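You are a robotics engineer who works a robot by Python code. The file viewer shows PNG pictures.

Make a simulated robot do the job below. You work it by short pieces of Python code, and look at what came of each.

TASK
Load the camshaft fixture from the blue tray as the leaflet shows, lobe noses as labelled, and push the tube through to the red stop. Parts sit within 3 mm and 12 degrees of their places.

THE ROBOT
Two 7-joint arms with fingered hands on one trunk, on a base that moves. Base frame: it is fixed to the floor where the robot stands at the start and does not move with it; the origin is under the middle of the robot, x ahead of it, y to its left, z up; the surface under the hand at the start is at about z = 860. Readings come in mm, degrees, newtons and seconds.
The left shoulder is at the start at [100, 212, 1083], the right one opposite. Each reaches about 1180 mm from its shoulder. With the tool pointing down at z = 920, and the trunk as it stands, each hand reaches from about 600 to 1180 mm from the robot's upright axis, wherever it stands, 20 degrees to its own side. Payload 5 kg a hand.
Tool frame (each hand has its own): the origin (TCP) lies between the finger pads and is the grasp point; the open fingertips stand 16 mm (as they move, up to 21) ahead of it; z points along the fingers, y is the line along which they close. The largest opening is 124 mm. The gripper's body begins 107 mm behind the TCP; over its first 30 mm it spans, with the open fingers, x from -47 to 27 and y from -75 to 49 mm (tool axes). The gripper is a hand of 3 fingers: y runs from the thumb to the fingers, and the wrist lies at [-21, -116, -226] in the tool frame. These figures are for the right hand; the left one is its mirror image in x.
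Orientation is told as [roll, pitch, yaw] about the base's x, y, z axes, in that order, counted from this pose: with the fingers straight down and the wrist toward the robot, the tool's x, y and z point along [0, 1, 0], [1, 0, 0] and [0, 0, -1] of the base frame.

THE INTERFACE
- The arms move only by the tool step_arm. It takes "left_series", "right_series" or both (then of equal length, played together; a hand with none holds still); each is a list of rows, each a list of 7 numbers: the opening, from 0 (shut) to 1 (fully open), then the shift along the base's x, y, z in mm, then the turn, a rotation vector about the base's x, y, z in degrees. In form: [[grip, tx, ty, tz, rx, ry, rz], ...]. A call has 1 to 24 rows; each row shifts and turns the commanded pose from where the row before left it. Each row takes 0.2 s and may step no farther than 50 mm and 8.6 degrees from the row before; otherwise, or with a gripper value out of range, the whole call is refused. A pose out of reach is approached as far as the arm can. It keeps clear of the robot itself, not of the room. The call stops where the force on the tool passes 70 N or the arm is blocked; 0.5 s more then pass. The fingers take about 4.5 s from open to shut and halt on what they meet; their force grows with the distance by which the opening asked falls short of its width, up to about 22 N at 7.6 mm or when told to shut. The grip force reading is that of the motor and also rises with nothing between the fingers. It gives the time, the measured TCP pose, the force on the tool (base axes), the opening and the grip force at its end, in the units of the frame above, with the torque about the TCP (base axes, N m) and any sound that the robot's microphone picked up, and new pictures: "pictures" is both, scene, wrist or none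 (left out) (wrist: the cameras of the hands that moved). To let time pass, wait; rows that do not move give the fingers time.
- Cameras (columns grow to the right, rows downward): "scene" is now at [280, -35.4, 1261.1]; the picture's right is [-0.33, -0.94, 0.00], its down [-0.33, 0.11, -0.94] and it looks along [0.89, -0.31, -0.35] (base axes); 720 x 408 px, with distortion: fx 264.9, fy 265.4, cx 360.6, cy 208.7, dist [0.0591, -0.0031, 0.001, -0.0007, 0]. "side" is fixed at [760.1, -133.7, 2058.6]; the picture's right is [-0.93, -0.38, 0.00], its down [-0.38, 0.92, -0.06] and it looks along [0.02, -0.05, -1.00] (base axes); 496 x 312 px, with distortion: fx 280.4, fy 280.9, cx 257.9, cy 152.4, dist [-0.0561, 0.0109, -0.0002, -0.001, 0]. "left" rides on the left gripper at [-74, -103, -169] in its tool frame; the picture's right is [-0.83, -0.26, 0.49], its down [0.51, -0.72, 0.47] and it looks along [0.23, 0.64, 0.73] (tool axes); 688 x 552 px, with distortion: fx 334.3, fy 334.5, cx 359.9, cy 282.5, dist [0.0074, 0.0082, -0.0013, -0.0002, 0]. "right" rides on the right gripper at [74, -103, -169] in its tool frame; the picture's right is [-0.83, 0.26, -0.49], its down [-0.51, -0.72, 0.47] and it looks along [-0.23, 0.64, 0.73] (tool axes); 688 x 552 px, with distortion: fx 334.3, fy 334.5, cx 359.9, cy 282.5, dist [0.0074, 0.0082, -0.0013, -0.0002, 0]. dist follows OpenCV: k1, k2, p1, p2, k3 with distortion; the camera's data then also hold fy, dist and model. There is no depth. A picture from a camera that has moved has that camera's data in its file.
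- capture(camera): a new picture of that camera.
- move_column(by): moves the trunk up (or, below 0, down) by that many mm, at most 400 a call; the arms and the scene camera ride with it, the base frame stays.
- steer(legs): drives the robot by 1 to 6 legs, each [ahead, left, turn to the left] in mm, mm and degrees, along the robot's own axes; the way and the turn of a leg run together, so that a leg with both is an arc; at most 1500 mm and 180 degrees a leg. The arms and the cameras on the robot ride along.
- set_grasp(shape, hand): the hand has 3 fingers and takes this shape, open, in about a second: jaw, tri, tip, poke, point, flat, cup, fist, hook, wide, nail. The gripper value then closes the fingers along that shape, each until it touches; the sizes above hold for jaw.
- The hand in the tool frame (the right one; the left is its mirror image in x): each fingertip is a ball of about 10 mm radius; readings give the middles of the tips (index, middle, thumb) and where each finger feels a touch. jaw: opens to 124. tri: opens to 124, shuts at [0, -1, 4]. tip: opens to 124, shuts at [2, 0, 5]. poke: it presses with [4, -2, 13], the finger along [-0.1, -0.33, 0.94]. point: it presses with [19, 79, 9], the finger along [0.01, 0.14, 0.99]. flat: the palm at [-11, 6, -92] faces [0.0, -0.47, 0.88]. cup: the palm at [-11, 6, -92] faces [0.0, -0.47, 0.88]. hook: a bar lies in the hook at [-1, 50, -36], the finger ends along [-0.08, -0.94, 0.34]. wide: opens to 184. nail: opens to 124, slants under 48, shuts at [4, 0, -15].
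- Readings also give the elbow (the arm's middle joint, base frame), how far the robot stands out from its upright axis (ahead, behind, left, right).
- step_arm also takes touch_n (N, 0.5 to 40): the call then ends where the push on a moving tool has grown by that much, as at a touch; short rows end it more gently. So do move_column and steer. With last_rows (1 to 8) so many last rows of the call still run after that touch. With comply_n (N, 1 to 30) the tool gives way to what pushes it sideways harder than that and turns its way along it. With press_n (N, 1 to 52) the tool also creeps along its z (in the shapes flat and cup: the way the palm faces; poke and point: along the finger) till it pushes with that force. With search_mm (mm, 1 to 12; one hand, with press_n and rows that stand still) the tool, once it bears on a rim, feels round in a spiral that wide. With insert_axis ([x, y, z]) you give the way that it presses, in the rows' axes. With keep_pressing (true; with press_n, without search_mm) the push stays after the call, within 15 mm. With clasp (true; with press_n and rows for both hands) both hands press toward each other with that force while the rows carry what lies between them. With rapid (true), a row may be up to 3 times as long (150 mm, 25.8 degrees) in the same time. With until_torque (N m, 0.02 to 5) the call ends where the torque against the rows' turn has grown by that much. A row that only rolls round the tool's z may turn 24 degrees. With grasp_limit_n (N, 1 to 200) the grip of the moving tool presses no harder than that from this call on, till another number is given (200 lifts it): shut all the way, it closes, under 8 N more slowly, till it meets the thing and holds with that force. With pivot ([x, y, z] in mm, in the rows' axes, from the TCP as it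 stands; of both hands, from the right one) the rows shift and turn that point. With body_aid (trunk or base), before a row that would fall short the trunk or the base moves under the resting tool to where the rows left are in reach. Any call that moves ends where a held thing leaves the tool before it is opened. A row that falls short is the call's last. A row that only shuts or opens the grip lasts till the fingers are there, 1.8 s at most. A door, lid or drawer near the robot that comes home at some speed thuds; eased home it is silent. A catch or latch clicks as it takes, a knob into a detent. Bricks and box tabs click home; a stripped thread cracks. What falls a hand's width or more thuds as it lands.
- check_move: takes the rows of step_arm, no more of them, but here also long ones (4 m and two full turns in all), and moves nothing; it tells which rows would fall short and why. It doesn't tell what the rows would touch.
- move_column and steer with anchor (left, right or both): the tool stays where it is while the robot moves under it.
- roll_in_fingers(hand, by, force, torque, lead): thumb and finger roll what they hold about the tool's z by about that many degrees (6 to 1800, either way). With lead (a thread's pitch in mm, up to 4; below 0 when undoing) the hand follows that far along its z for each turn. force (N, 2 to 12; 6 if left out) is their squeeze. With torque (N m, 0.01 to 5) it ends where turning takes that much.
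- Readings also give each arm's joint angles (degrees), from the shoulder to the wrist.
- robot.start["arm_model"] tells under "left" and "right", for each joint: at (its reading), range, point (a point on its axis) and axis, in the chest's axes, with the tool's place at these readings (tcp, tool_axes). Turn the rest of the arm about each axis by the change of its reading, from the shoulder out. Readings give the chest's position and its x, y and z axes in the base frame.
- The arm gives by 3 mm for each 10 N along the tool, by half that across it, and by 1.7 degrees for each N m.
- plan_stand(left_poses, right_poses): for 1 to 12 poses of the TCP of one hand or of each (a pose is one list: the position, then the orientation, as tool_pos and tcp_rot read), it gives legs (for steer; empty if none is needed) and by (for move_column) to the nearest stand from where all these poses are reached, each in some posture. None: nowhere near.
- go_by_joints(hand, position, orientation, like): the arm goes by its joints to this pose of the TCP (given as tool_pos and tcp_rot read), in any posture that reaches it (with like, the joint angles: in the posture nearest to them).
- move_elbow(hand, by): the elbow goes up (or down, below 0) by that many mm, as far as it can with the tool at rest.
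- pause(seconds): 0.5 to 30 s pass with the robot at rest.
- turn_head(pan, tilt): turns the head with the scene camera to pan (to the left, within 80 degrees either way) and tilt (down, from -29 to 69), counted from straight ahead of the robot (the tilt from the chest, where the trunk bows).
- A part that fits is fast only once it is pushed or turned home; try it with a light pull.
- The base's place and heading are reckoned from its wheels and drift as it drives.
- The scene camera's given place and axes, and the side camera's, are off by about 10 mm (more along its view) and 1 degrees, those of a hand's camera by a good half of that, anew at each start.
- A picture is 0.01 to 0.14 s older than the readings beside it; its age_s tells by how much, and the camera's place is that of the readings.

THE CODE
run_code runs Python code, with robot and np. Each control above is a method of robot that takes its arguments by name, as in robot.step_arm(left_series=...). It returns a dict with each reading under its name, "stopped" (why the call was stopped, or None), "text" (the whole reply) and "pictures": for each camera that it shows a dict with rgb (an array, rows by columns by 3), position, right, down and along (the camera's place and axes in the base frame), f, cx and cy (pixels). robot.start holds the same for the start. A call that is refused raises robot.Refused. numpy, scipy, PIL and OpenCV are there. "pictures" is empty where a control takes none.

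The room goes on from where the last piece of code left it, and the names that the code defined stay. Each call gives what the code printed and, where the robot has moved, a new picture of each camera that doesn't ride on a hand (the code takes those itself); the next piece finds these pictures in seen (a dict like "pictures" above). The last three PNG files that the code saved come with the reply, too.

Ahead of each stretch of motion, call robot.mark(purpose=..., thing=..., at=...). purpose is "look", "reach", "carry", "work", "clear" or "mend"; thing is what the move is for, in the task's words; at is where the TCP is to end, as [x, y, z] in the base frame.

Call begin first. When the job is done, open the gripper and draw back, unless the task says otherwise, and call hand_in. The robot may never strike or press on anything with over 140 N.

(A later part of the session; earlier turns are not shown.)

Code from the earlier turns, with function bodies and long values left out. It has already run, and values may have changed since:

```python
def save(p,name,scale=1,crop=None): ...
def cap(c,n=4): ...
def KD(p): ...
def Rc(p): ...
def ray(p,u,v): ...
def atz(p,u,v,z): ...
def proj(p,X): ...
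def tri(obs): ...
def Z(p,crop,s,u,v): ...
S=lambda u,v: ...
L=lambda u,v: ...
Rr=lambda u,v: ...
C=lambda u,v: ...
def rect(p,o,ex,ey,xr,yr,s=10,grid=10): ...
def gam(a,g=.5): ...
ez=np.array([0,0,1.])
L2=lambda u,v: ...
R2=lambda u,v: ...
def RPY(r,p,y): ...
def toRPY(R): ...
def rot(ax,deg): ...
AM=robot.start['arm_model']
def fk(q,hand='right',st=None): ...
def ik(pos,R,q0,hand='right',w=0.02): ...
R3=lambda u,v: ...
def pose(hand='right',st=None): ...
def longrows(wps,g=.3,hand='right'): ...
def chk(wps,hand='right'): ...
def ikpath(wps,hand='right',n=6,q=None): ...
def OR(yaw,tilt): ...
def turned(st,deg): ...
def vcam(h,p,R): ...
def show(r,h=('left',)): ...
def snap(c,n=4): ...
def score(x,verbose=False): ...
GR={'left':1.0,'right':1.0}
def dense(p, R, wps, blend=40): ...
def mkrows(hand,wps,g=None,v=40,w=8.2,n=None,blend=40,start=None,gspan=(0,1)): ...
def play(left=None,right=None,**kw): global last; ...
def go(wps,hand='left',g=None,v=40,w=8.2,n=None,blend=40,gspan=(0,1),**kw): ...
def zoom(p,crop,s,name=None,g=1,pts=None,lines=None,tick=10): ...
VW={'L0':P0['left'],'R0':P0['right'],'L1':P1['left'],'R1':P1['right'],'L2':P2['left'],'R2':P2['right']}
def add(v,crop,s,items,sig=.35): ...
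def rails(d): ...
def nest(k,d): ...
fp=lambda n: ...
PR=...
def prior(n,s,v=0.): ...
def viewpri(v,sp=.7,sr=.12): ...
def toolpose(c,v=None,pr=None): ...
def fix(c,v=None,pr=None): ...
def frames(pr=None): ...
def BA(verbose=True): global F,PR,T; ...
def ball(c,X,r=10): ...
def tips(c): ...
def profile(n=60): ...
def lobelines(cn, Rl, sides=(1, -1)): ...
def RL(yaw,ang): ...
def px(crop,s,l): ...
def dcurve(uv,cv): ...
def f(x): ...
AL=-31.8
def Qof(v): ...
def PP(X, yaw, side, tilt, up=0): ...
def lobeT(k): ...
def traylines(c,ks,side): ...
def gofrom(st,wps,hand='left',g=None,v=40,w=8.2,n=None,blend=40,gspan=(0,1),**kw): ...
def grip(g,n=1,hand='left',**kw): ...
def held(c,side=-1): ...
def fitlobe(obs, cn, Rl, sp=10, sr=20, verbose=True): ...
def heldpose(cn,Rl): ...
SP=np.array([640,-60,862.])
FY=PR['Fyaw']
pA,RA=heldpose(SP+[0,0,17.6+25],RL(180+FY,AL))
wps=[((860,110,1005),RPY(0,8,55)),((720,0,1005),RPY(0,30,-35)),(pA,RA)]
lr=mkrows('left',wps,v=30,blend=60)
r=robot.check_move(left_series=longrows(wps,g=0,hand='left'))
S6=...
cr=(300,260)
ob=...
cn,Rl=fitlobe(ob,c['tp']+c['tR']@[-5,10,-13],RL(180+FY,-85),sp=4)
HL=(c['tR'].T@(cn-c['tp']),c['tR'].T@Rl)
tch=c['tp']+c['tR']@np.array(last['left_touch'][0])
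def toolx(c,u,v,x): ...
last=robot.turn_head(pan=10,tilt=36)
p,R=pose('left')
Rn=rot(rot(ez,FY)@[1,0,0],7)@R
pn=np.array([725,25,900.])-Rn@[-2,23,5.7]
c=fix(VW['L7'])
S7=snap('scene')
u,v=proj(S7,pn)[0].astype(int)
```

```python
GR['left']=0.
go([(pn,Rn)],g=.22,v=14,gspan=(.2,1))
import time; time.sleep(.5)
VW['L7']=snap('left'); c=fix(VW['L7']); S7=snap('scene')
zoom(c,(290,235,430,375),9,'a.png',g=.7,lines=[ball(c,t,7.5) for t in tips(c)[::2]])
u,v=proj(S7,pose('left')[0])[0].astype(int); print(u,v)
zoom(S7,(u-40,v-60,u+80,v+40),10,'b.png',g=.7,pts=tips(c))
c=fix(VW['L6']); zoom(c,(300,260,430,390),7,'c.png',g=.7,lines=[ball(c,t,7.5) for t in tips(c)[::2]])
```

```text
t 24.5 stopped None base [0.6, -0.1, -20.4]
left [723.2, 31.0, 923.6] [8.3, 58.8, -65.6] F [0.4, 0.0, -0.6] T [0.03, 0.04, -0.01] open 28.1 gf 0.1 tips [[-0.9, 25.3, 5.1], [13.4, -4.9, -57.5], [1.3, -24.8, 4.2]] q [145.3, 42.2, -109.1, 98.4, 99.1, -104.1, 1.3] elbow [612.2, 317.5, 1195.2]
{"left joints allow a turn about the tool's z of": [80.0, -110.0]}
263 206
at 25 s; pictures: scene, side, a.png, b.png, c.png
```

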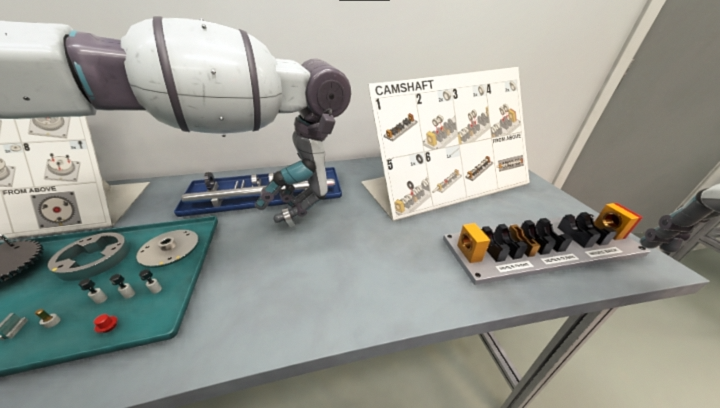

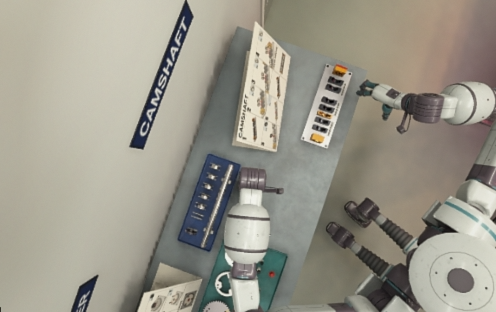

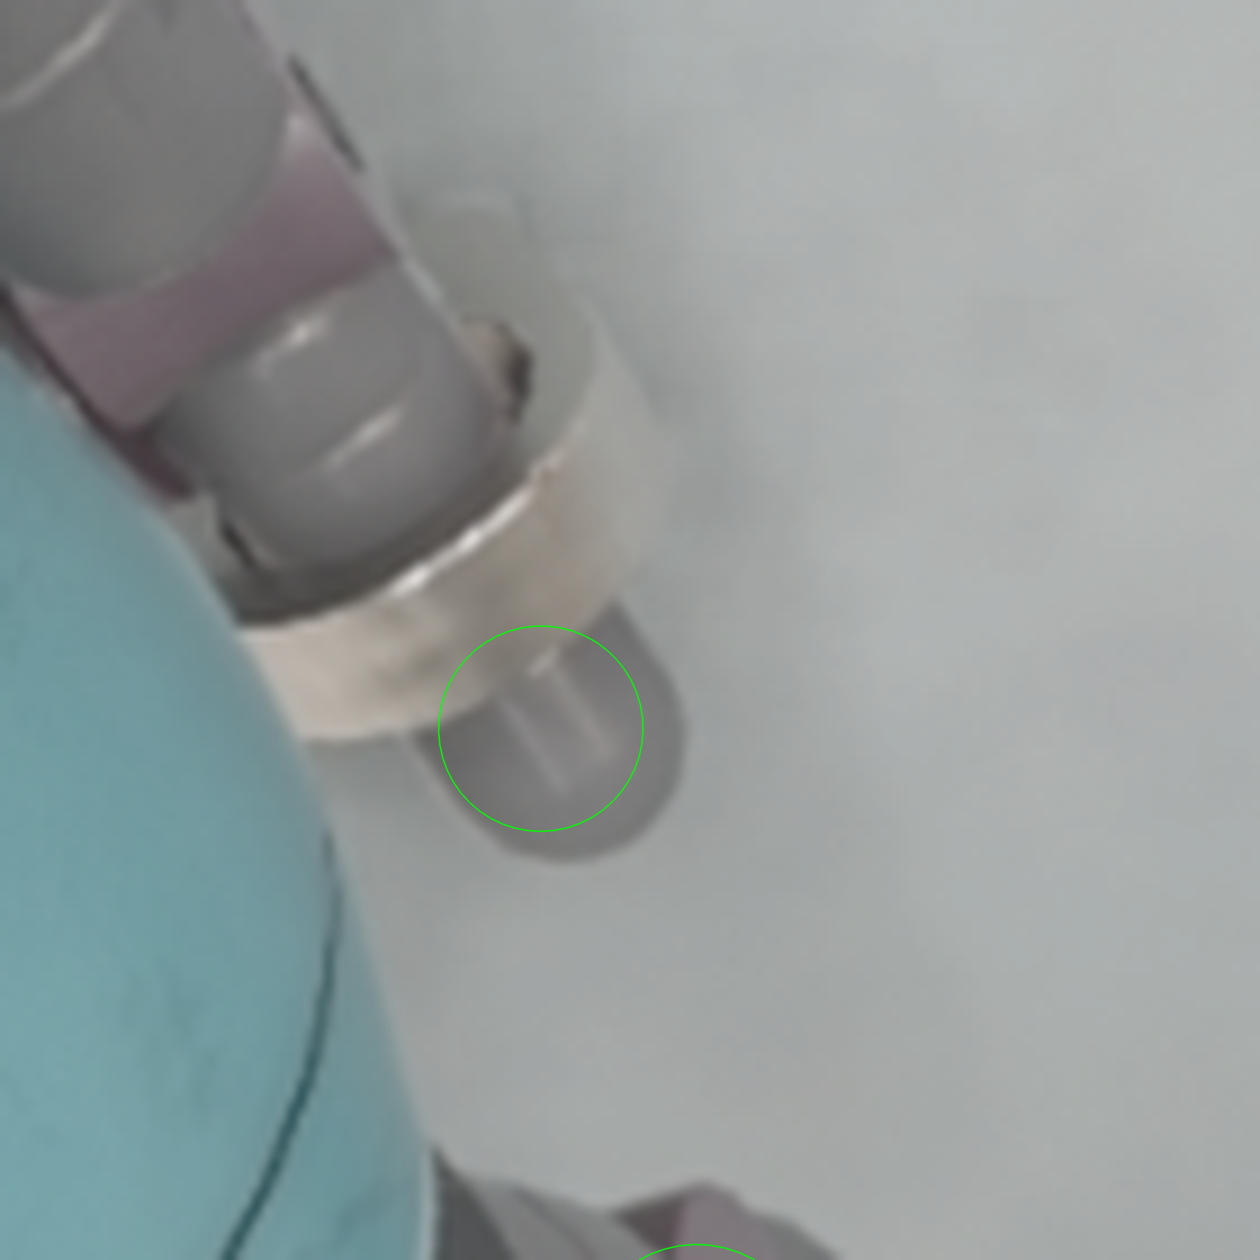

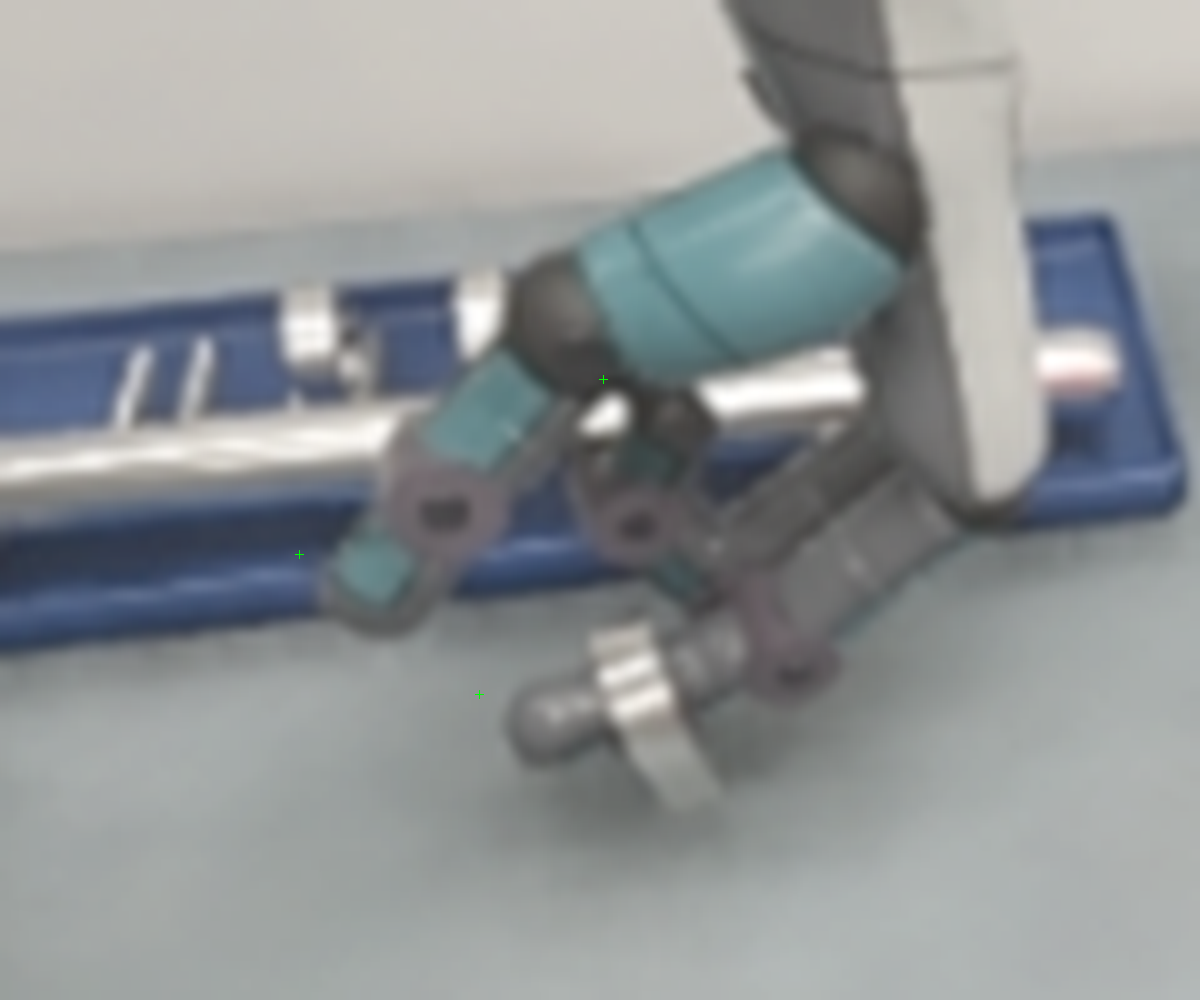

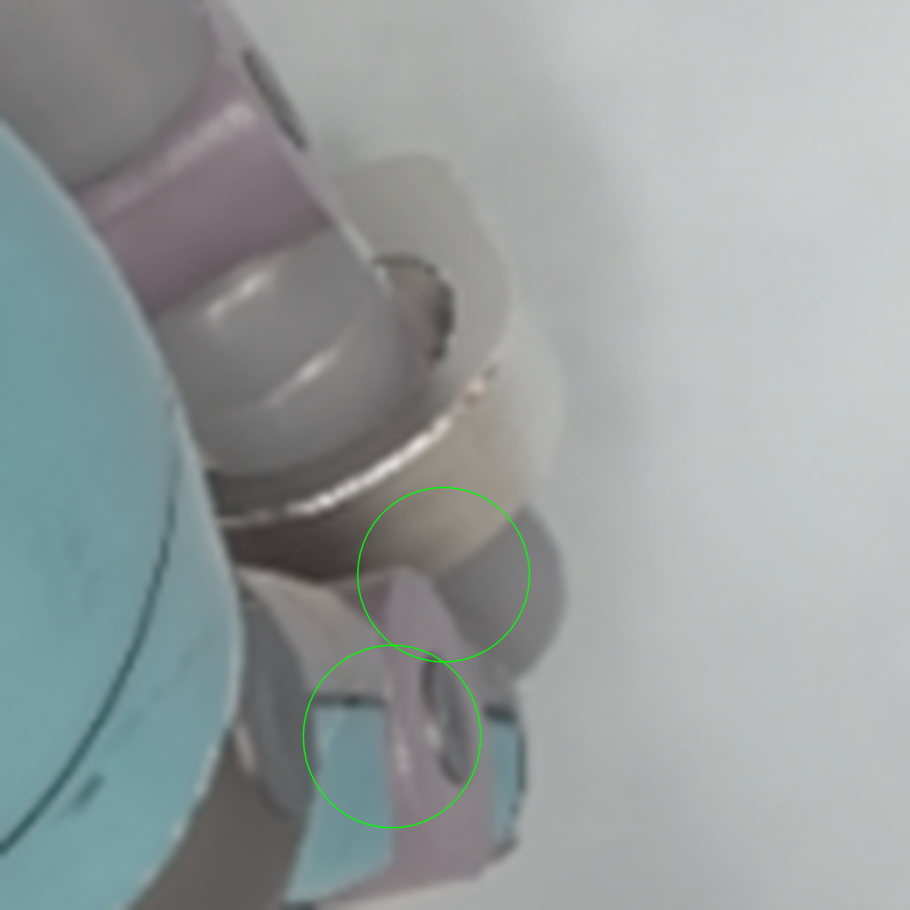

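```python
c=fix(VW['L7']); cr=(290,235)
ob=[(c,'o',1,px(cr,9,[(240,625),(320,615),(410,580),(480,530),(545,465),(590,390),(590,320),(520,215),(470,195),(165,510)])),(c,'b',1,px(cr,9,[(470,320),(510,330),(531,375),(515,420),(220,515),(250,565)])),(c,'o',-1,px(cr,9,[(305,738),(400,735),(500,690),(610,598),(665,500),(670,440)]))]
cn,Rl=fitlobe(ob,c['tp']+c['tR']@[-4,33,-11],RL(190+FY,-85),sp=3)
HL=(c['tR'].T@(cn-c['tp']),c['tR'].T@Rl); print(HL,cn,Rl); print(tips(c),Rl.T@(tips(c)[0]-cn))
for x in(-10,-12,-14,-16): k=toolx(c,*px(cr,9,[(327,115)])[0],x); print('mid knuckle',k,c['tp']+c['tR']@k)
c1=fix(snap('left',1)); S7=snap('scene',1)
zoom(c1,(290,235,430,375),8,'a.png',g=.7,lines=held(c,1))
u,v=263,206
off=px((u-40,v-60),10,[(550,718)])[0]-proj(S7,tips(c)[0])[0]; print(off)
S7['cx']+=off[0];S7['cy']+=off[1]
for n,uv in dict(mid=(790,650),base=(990,525),base2=(960,470)).items():
    o,d=ray(S7,*px((u-40,v-60),10,[uv])[0]); nrm=c['tR'][:,0]; X=o+d*((c['tp']-5*nrm-o)@nrm)/(d@nrm); print(n,X,c['tR'].T@(X-c['tp']))
zoom(S7,(u-40,v-60,u+80,v+40),10,'b.png',g=.7,pts=tips(c),lines=held(c,1))
```

```text
d [ 1.04 -2.1  -1.83  4.92 -7.87 13.59] sd [0.32 0.42 1.   0.58 1.08 0.51] res px 0.1932326485360644
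(array([ -3.77,  35.78, -12.03]), array([[-0.32, -0.11, -0.94],
       [ 0.9 ,  0.28, -0.34],
       [ 0.3 , -0.95,  0.01]])) [730.24   2.95 897.99] [[-0.17  0.16 -0.97]
 [-0.27 -0.96 -0.11]
 [-0.95  0.24  0.21]]
[array([726.98,  22.96, 898.37]), array([747.8 , -10.48, 957.39]), array([718.52,  46.53, 941.83])] [ -5.24 -19.57   1.04]
mid knuckle [-10.    63.87 -22.  ] [732.51 -20.44 878.63]
mid knuckle [-12.    58.31 -26.75] [730.46 -22.35 885.66]
mid knuckle [-14.    52.76 -31.49] [728.4  -24.26 892.69]
mid knuckle [-16.    47.21 -36.24] [726.34 -26.17 899.73]
[7.15 2.37]
mid [737.4  -25.12 901.83] [ -5.    47.28 -38.86]
base [749.67 -69.05 920.16] [ -5.    54.99 -87.41]
base2 [746.96 -64.4  936.11] [ -5.    38.57 -91.15]
at 25 s; pictures: a.png, b.png
```

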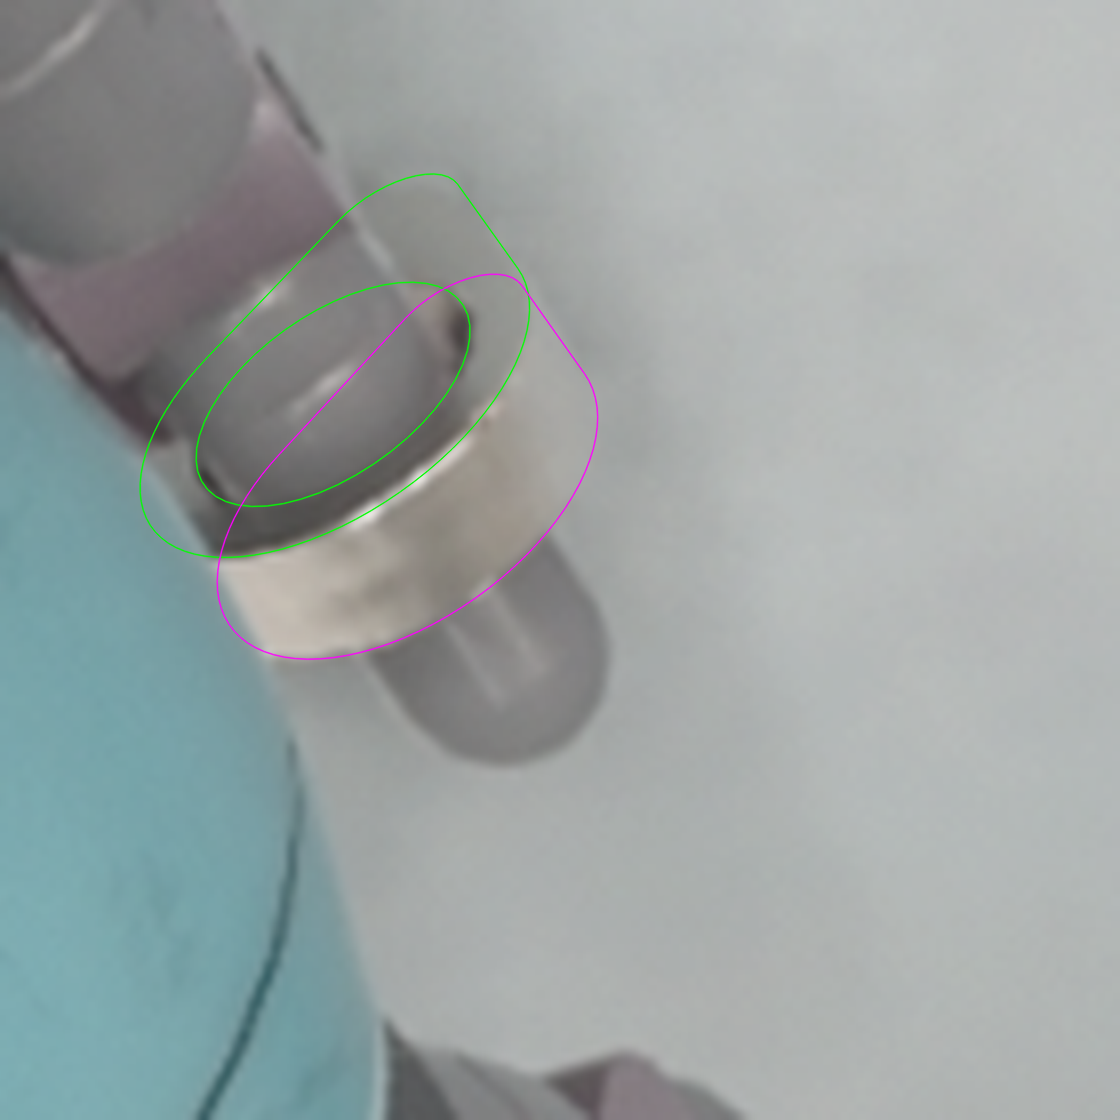

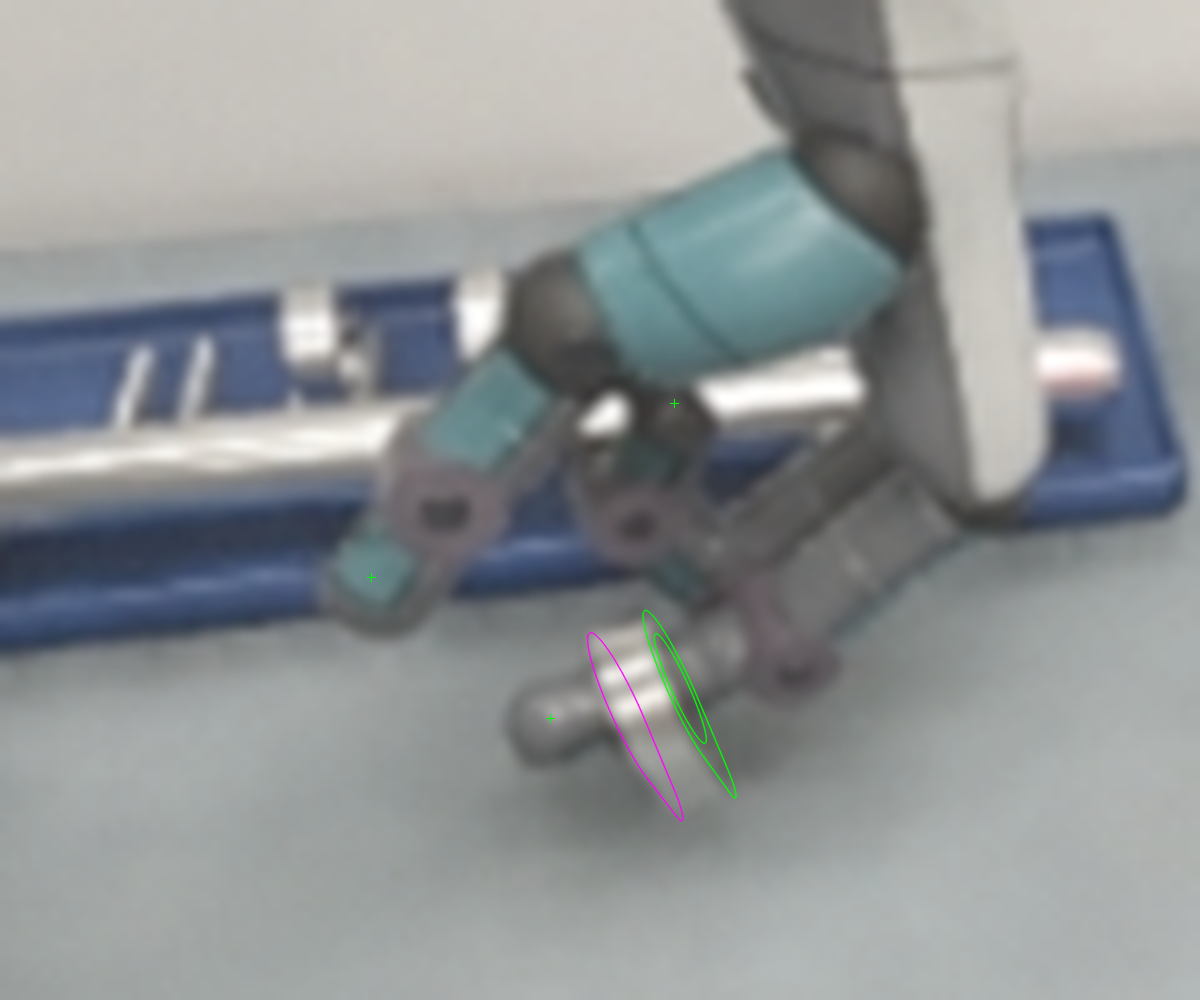

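```python
p,R=pose('left'); dx=np.array([.985,.17,0]); ringt=HL[0]
cn0=p+R@ringt
Rn=rot(dx,2.5)@R
W_=lambda a,h:(cn0+a*dx+[0,0,h]-Rn@ringt,Rn)
go([W_(0,-9),W_(9,-12.5),W_(17,-18)],v=4,blend=3,touch_n=3)
time.sleep(.5)
VW['L8']=snap('left'); c=fix(VW['L8']); S7=snap('scene'); S7['cx']+=off[0];S7['cy']+=off[1]
zoom(c,(280,235,420,375),9,'a.png',g=.9)
u,v=proj(S7,pose('left')[0])[0].astype(int); print(u,v,tips(c))
zoom(S7,(u-40,v-50,u+70,v+40),10,'b.png',g=.9,pts=tips(c))
```

```text
t 27.7 stopped None base [0.5, -0.2, -20.4]
left [739.8, 30.9, 906.8] [9.4, 61.3, -64.5] F [0.2, -0.6, -0.2] T [0.02, 0.0, -0.02] open 27.6 gf 0.2 tips [[-0.9, 25.3, 5.1], [13.4, -4.9, -57.5], [1.3, -24.8, 4.2]] q [143.9, 40.1, -111.0, 94.8, 97.9, -104.3, -0.5] elbow [615.5, 296.6, 1188.8]
{"left joints allow a turn about the tool's z of": [80.0, -100.0]}
273 211 [array([744.01,  24.89, 882.33]), array([765.45, -11.18, 939.55]), array([735.9 ,  46.4 , 926.91])]
at 28 s; pictures: scene, side, a.png, b.png
```

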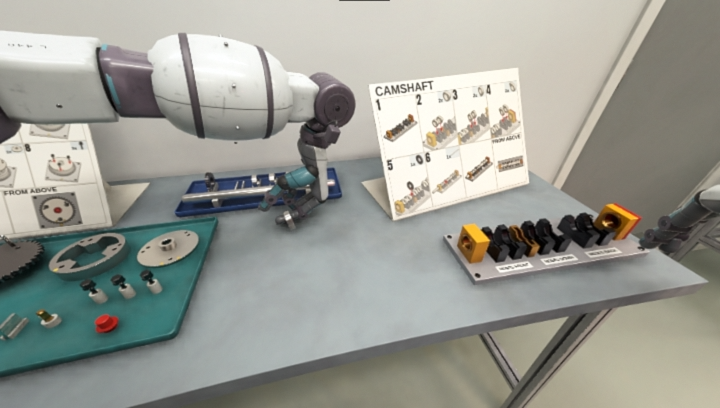

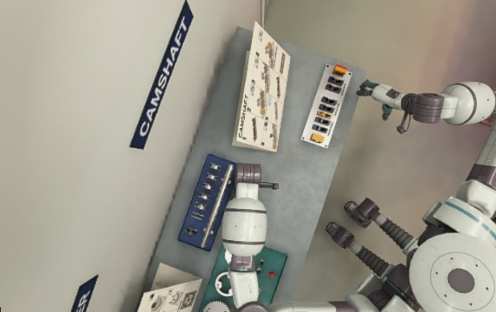

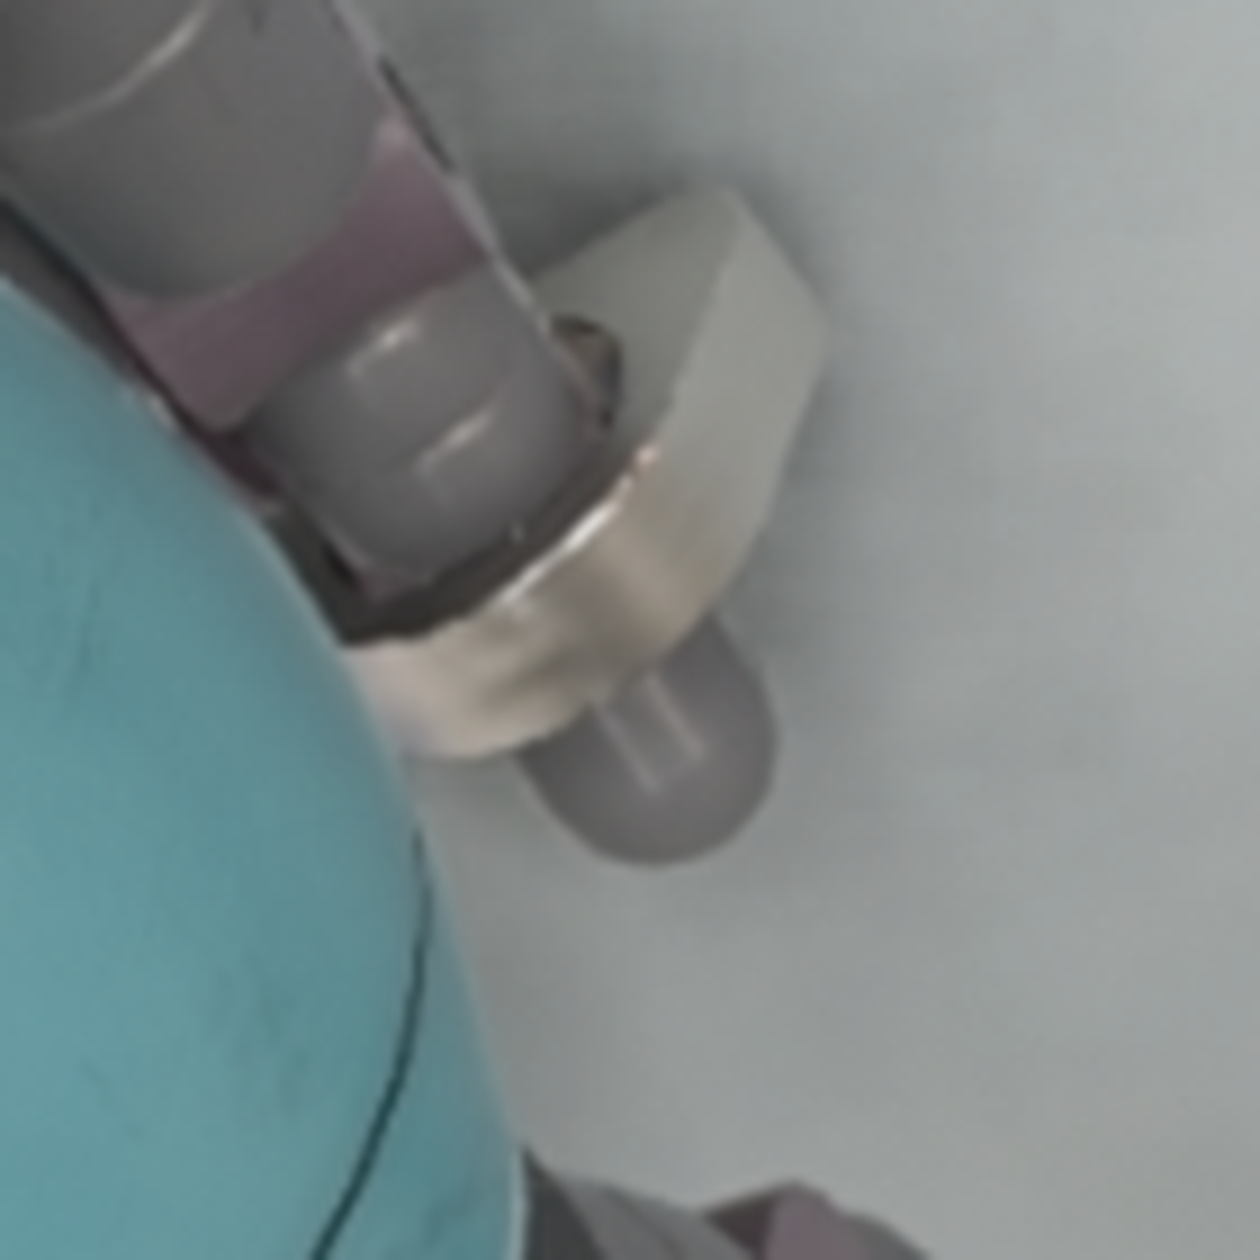

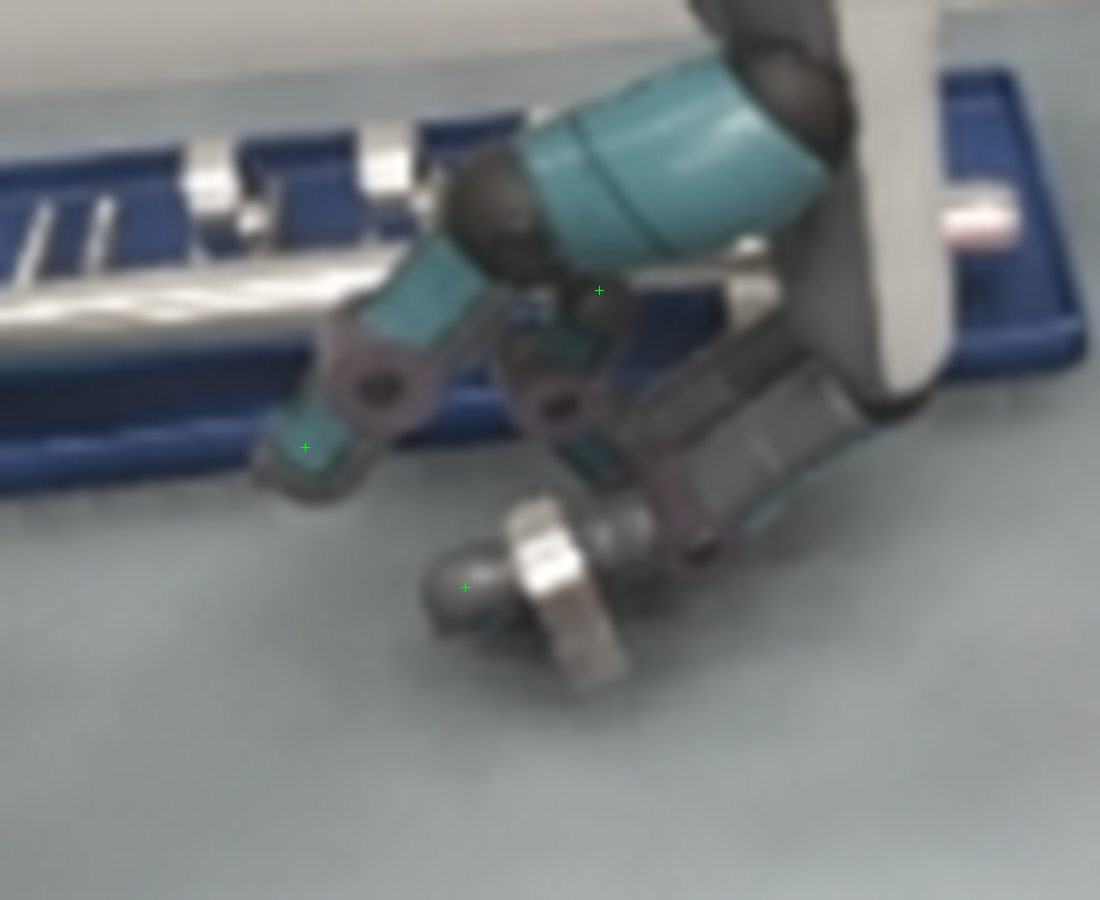

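```python
cr=(280,235)
ob=[(c,'o',1,px(cr,9,[(345,647),(420,635),(505,595),(590,525),(650,450),(700,320),(738,205),(715,190),(660,212),(545,280)])),(c,'b',1,px(cr,9,[(560,318),(605,330),(621,375),(608,430),(335,550)])),(c,'o',-1,px(cr,9,[(415,755),(500,755),(590,705),(710,605),(770,500),(825,350)]))]
cn,Rl=fitlobe(ob,c['tp']+c['tR']@HL[0],RL(190+FY,-45),sp=2)
def desc(cn,Rl):
    ax=Rl[:,1]; yaw=np.degrees(np.arctan2(-ax[0],ax[1])); h=rot(ez,yaw)@[1,0,0]
    low=min(l[0][:,2].min() for l in lobelines(cn,Rl))
    print('centre',cn,'yaw %.1f lean %.1f nose %.1f lowest %.1f'%(yaw,np.degrees(np.arcsin(ax[2])),np.degrees(np.arctan2(Rl[:,0]@np.cross(h,ax),Rl[:,0]@h)),low))
desc(cn,Rl); print(c['tR'].T@(cn-c['tp']),Rl.T@(tips(c)[0]-cn))
zoom(c,(280,235,420,375),7,'a.png',g=.9,lines=lobelines(cn,Rl))
```

```text
d [-0.79  1.69 -0.55  5.98 -6.44  9.04] sd [0.34 0.49 1.06 0.8  1.56 0.53] res px 0.36797192019484265
centre [746.53   6.61 880.44] yaw -164.8 lean 10.5 nose -38.3 lowest 860.2
[ -4.06  35.37 -10.16] [ -5.06 -17.66   2.6 ]
at 28 s; pictures: a.png
```

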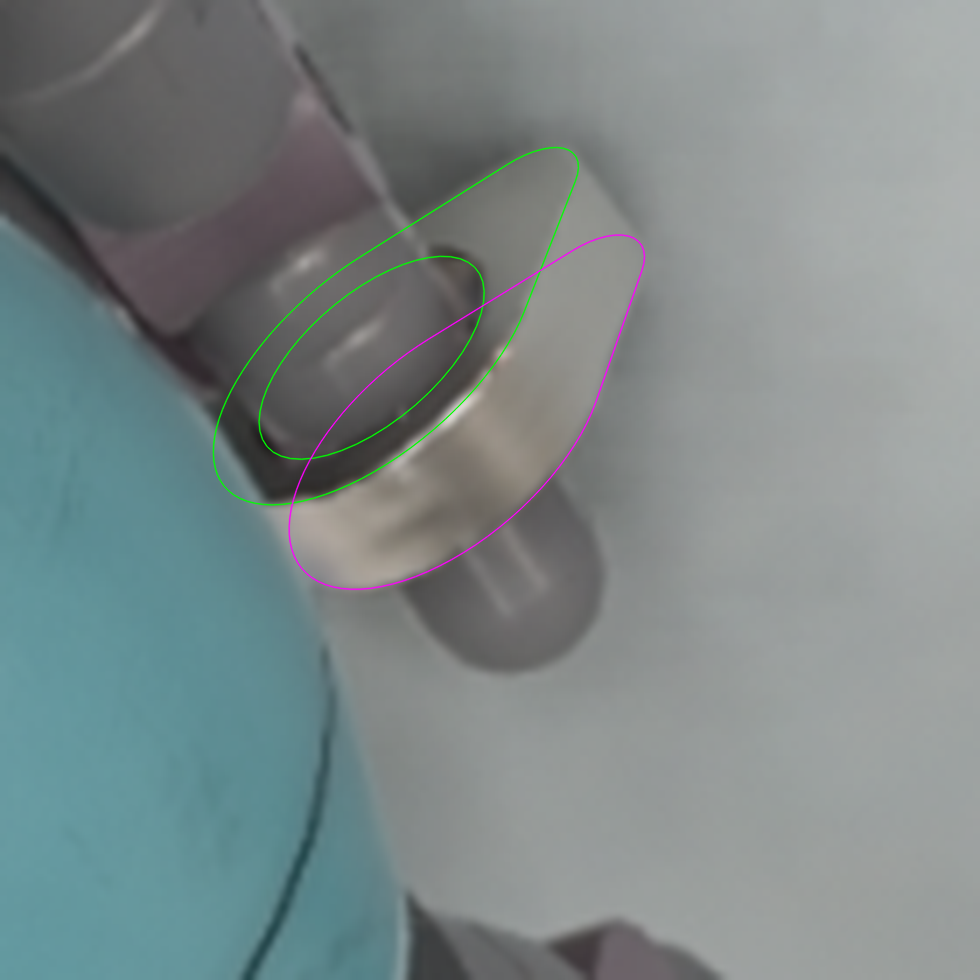

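```python
p,R=pose('left'); ax=np.array([.17,-.985,0])
go([(p+3*ax+1.5*dx+[0,0,-4.5],R)],v=3,touch_n=3)
VW['L9']=snap('left'); c=fix(VW['L9']); print(tips(c))
zoom(c,(280,235,420,375),9,'a.png',g=.9)
```

```text
t 28.9 stopped None base [0.5, -0.2, -20.4]
left [741.8, 29.6, 902.4] [9.5, 61.3, -64.5] F [-0.1, -0.5, -0.1] T [0.02, 0.01, 0.01] open 27.6 gf 0.1 tips [[-0.9, 25.3, 5.1], [13.4, -4.9, -57.5], [1.3, -24.8, 4.2]] q [143.3, 39.7, -111.0, 94.4, 97.6, -104.0, -0.5] elbow [617.2, 293.6, 1187.6]
{"left joints allow a turn about the tool's z of": [80.0, -100.0]}
[array([745.28,  22.19, 876.45]), array([766.64, -13.9 , 933.7 ]), array([737.22,  43.75, 921.02])]
at 29 s; pictures: scene, side, a.png
```

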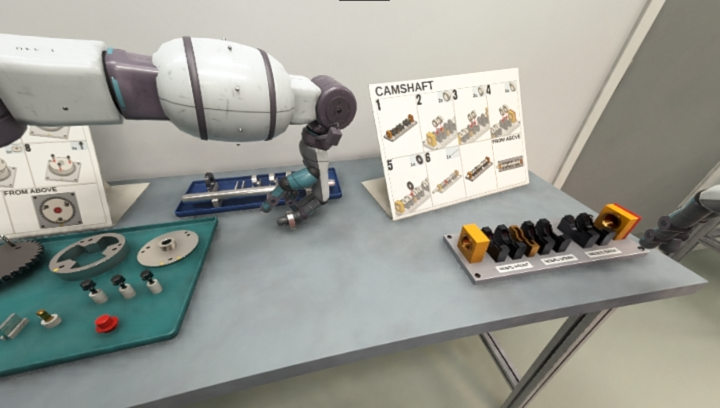

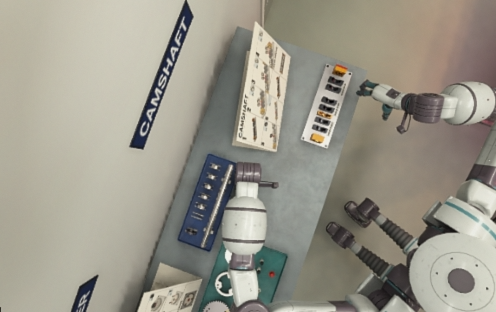

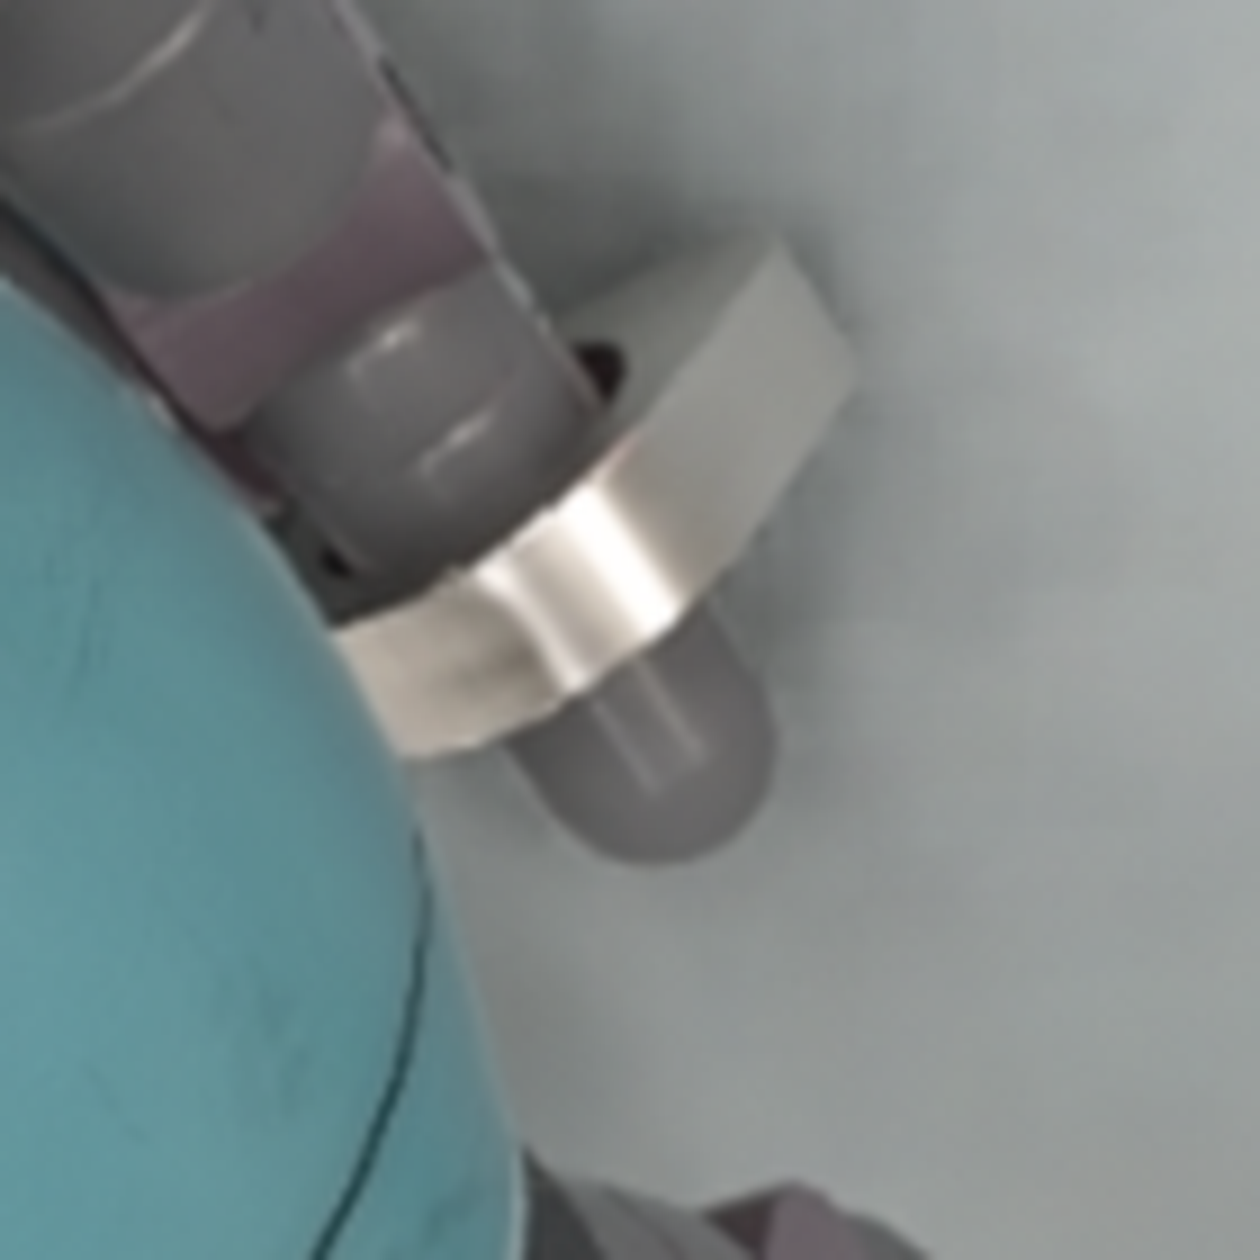

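```python
ob=[(c,'o',1,px(cr,9,[(335,633),(410,600),(490,555),(580,480),(640,420),(720,315),(778,245),(750,232),(660,260),(560,315)])),(c,'b',1,px(cr,9,[(580,345),(615,345),(623,365),(607,403),(322,556),(340,578)])),(c,'o',-1,px(cr,9,[(405,757),(480,745),(570,697),(680,615),(760,510),(855,380)]))]
cn,Rl=fitlobe(ob,c['tp']+c['tR']@HL[0],RL(195,-32),sp=2); desc(cn,Rl)
tp=tips(c)[0]; print(Rl.T@(tp-cn),cn-tp)
d=cn-tp; d[2]=0; d/=np.linalg.norm(d); print(d)
if abs(Rl[2,1])<.07:
    p,R=pose('left'); go([(p+10*d,R)],v=3,touch_n=3)
    VW['L10']=snap('left'); c=fix(VW['L10']); print(tips(c))
    zoom(c,(290,250,430,390),9,'a.png',g=.9,lines=lobelines(cn,Rl))
```

```text
d [-0.81  1.29  1.69  0.76 -4.65  1.14] sd [0.4  0.54 1.13 0.61 2.12 0.58] res px 0.31569849152867635
centre [747.74   3.5  876.83] yaw -164.4 lean 1.2 nose -27.3 lowest 859.1
[ -2.39 -18.66  -1.2 ] [  2.45 -18.69   0.37]
[ 0.13 -0.99  0.  ]
t 30.4 stopped None base [0.6, -0.1, -20.4]
left [743.0, 19.9, 902.3] [9.4, 61.3, -64.5] F [0.7, 0.4, 0.5] T [0.06, 0.03, 0.0] open 27.5 gf 0.1 tips [[-0.9, 25.3, 5.1], [13.4, -4.9, -57.5], [1.3, -24.8, 4.2]] q [143.0, 38.7, -110.6, 93.6, 97.8, -104.1, -0.3] elbow [617.7, 286.5, 1185.1]
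{"left joints allow a turn about the tool's z of": [80.0, -100.0]}
[array([746.96,  12.82, 876.62]), array([768.35, -23.26, 933.85]), array([738.89,  34.36, 921.19])]
at 30 s; pictures: scene, side, a.png
```

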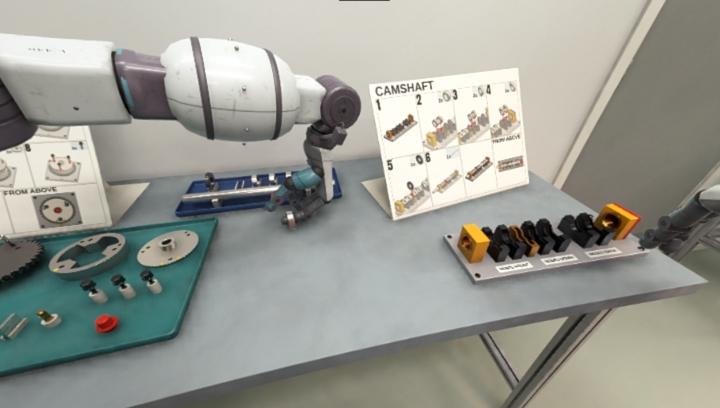

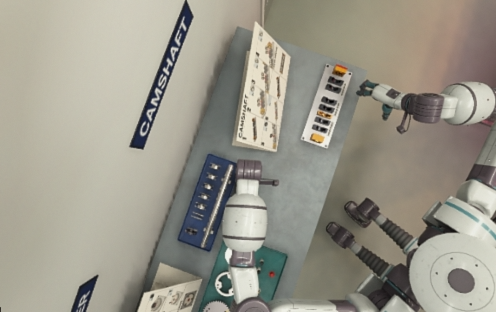

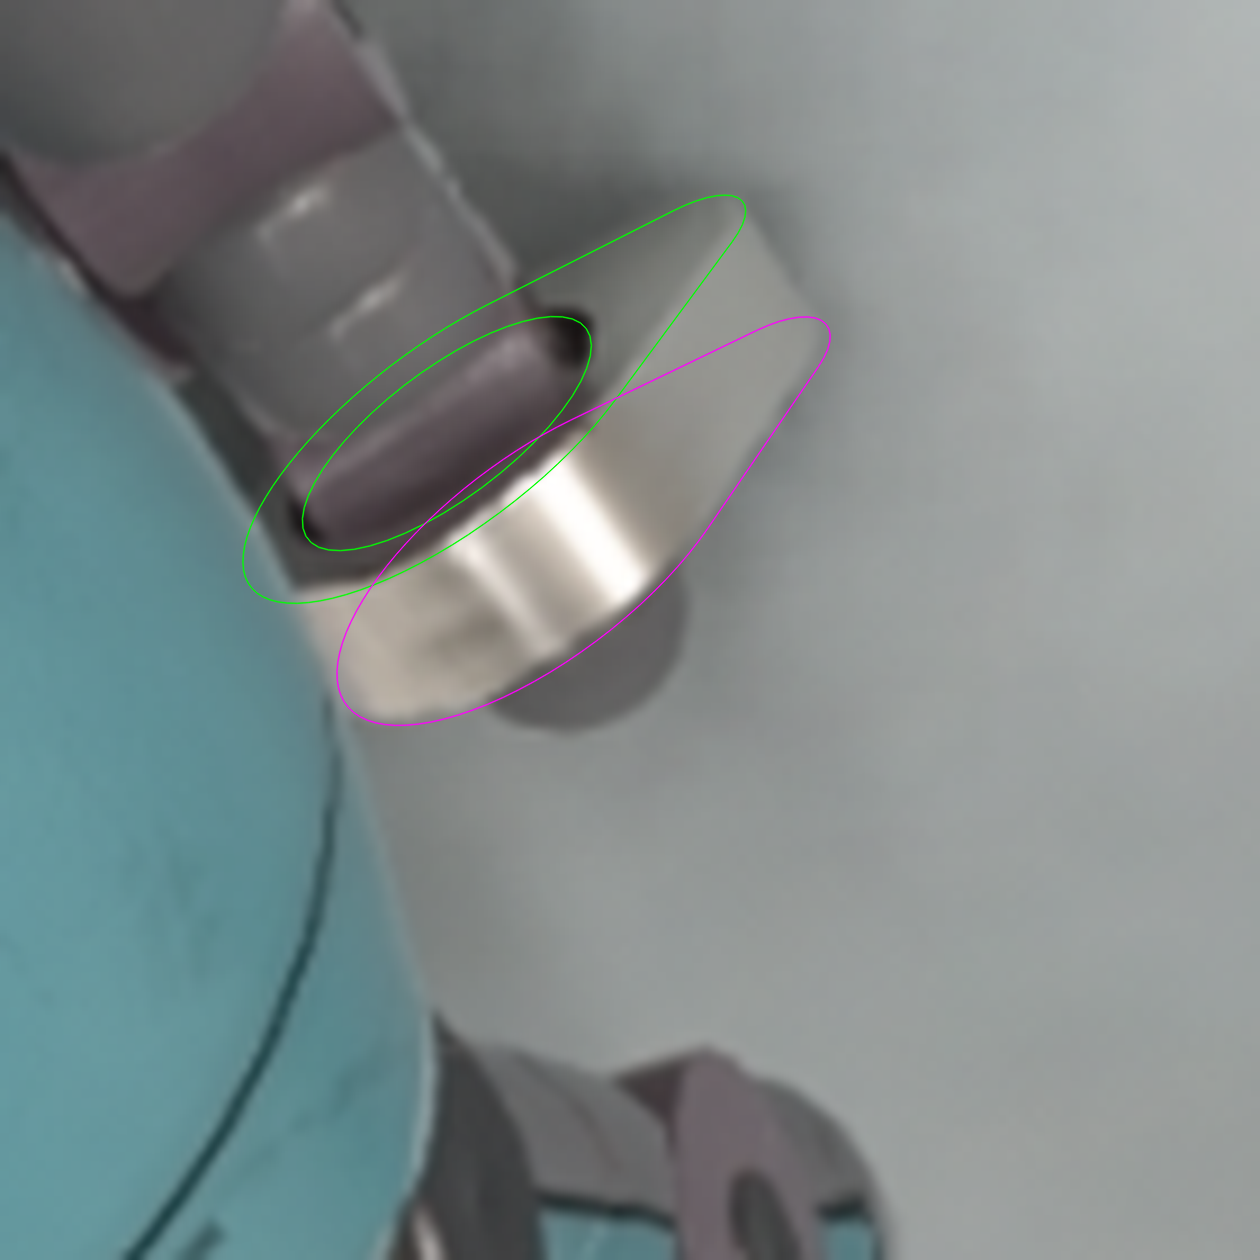

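```python
LS=(cn.copy(),Rl.copy())
def axes(q,hand='left'):
    m=AM[hand]; Rm=np.eye(3); out=[]
    for i in range(7):
        a=np.array(m['axis'][i]); out.append(np.array(last['chest axes']).T@Rm@a); Rm=Rm@rot(a,q[i]-m['at'][i])
    return out
def housing(q,hand='left',r=48,hl=52):
    w=fk(q,hand)[2][5]; a=axes(q,hand)[5]; b=np.cross(a,[0.01,0,1]); b/=np.linalg.norm(b); e=np.cross(a,b); t=np.linspace(0,2*np.pi,30)
    return [w+s*hl*a+r*(np.cos(t)[:,None]*b+np.sin(t)[:,None]*e) for s in(1,-1)]
q=last['left_joint angles']; print(fk(q,'left')[2][5],axes(q)[5])
c1=fix(VW['L1'],'L1'); r1=fix(VW['R1'],'R1'); r0=fix(VW['R0'],'R0')
TLc,e=tri([(c1,814/1.8,248/1.8),(r0,546/1.5,239/1.5)]); print(TLc,e)
BLc,e=tri([(c1,1190/1.8,630/1.8),(r0,393/1.5,553/1.5),(r1,154/1.8,456/1.8)]); print(BLc,e)
S7=snap('scene'); S7['cx']+=off[0];S7['cy']+=off[1]; SD=snap('side')
zoom(S7,(230,30,430,240),5,'a.png',lines=housing(q),pts=[TLc,BLc])
zoom(SD,(200,120,310,240),8,'b.png',lines=housing(q),pts=[TLc,BLc])
print(min(np.linalg.norm(h-TLc,axis=1).min() for h in housing(q)))
```

```text
[ 788.9  -117.09 1112.08] [-0.95 -0.3  -0.08]
[ 866.49 -197.25 1122.48] [array([-0.1, -0.2]), array([-0.1,  0.1])]
[ 719.04 -231.18  862.18] [array([0.1, 0.6]), array([-0.5,  0.5]), array([ 0.9, -0.8])]
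51.95214433247364
at 30 s; pictures: a.png, b.png
```

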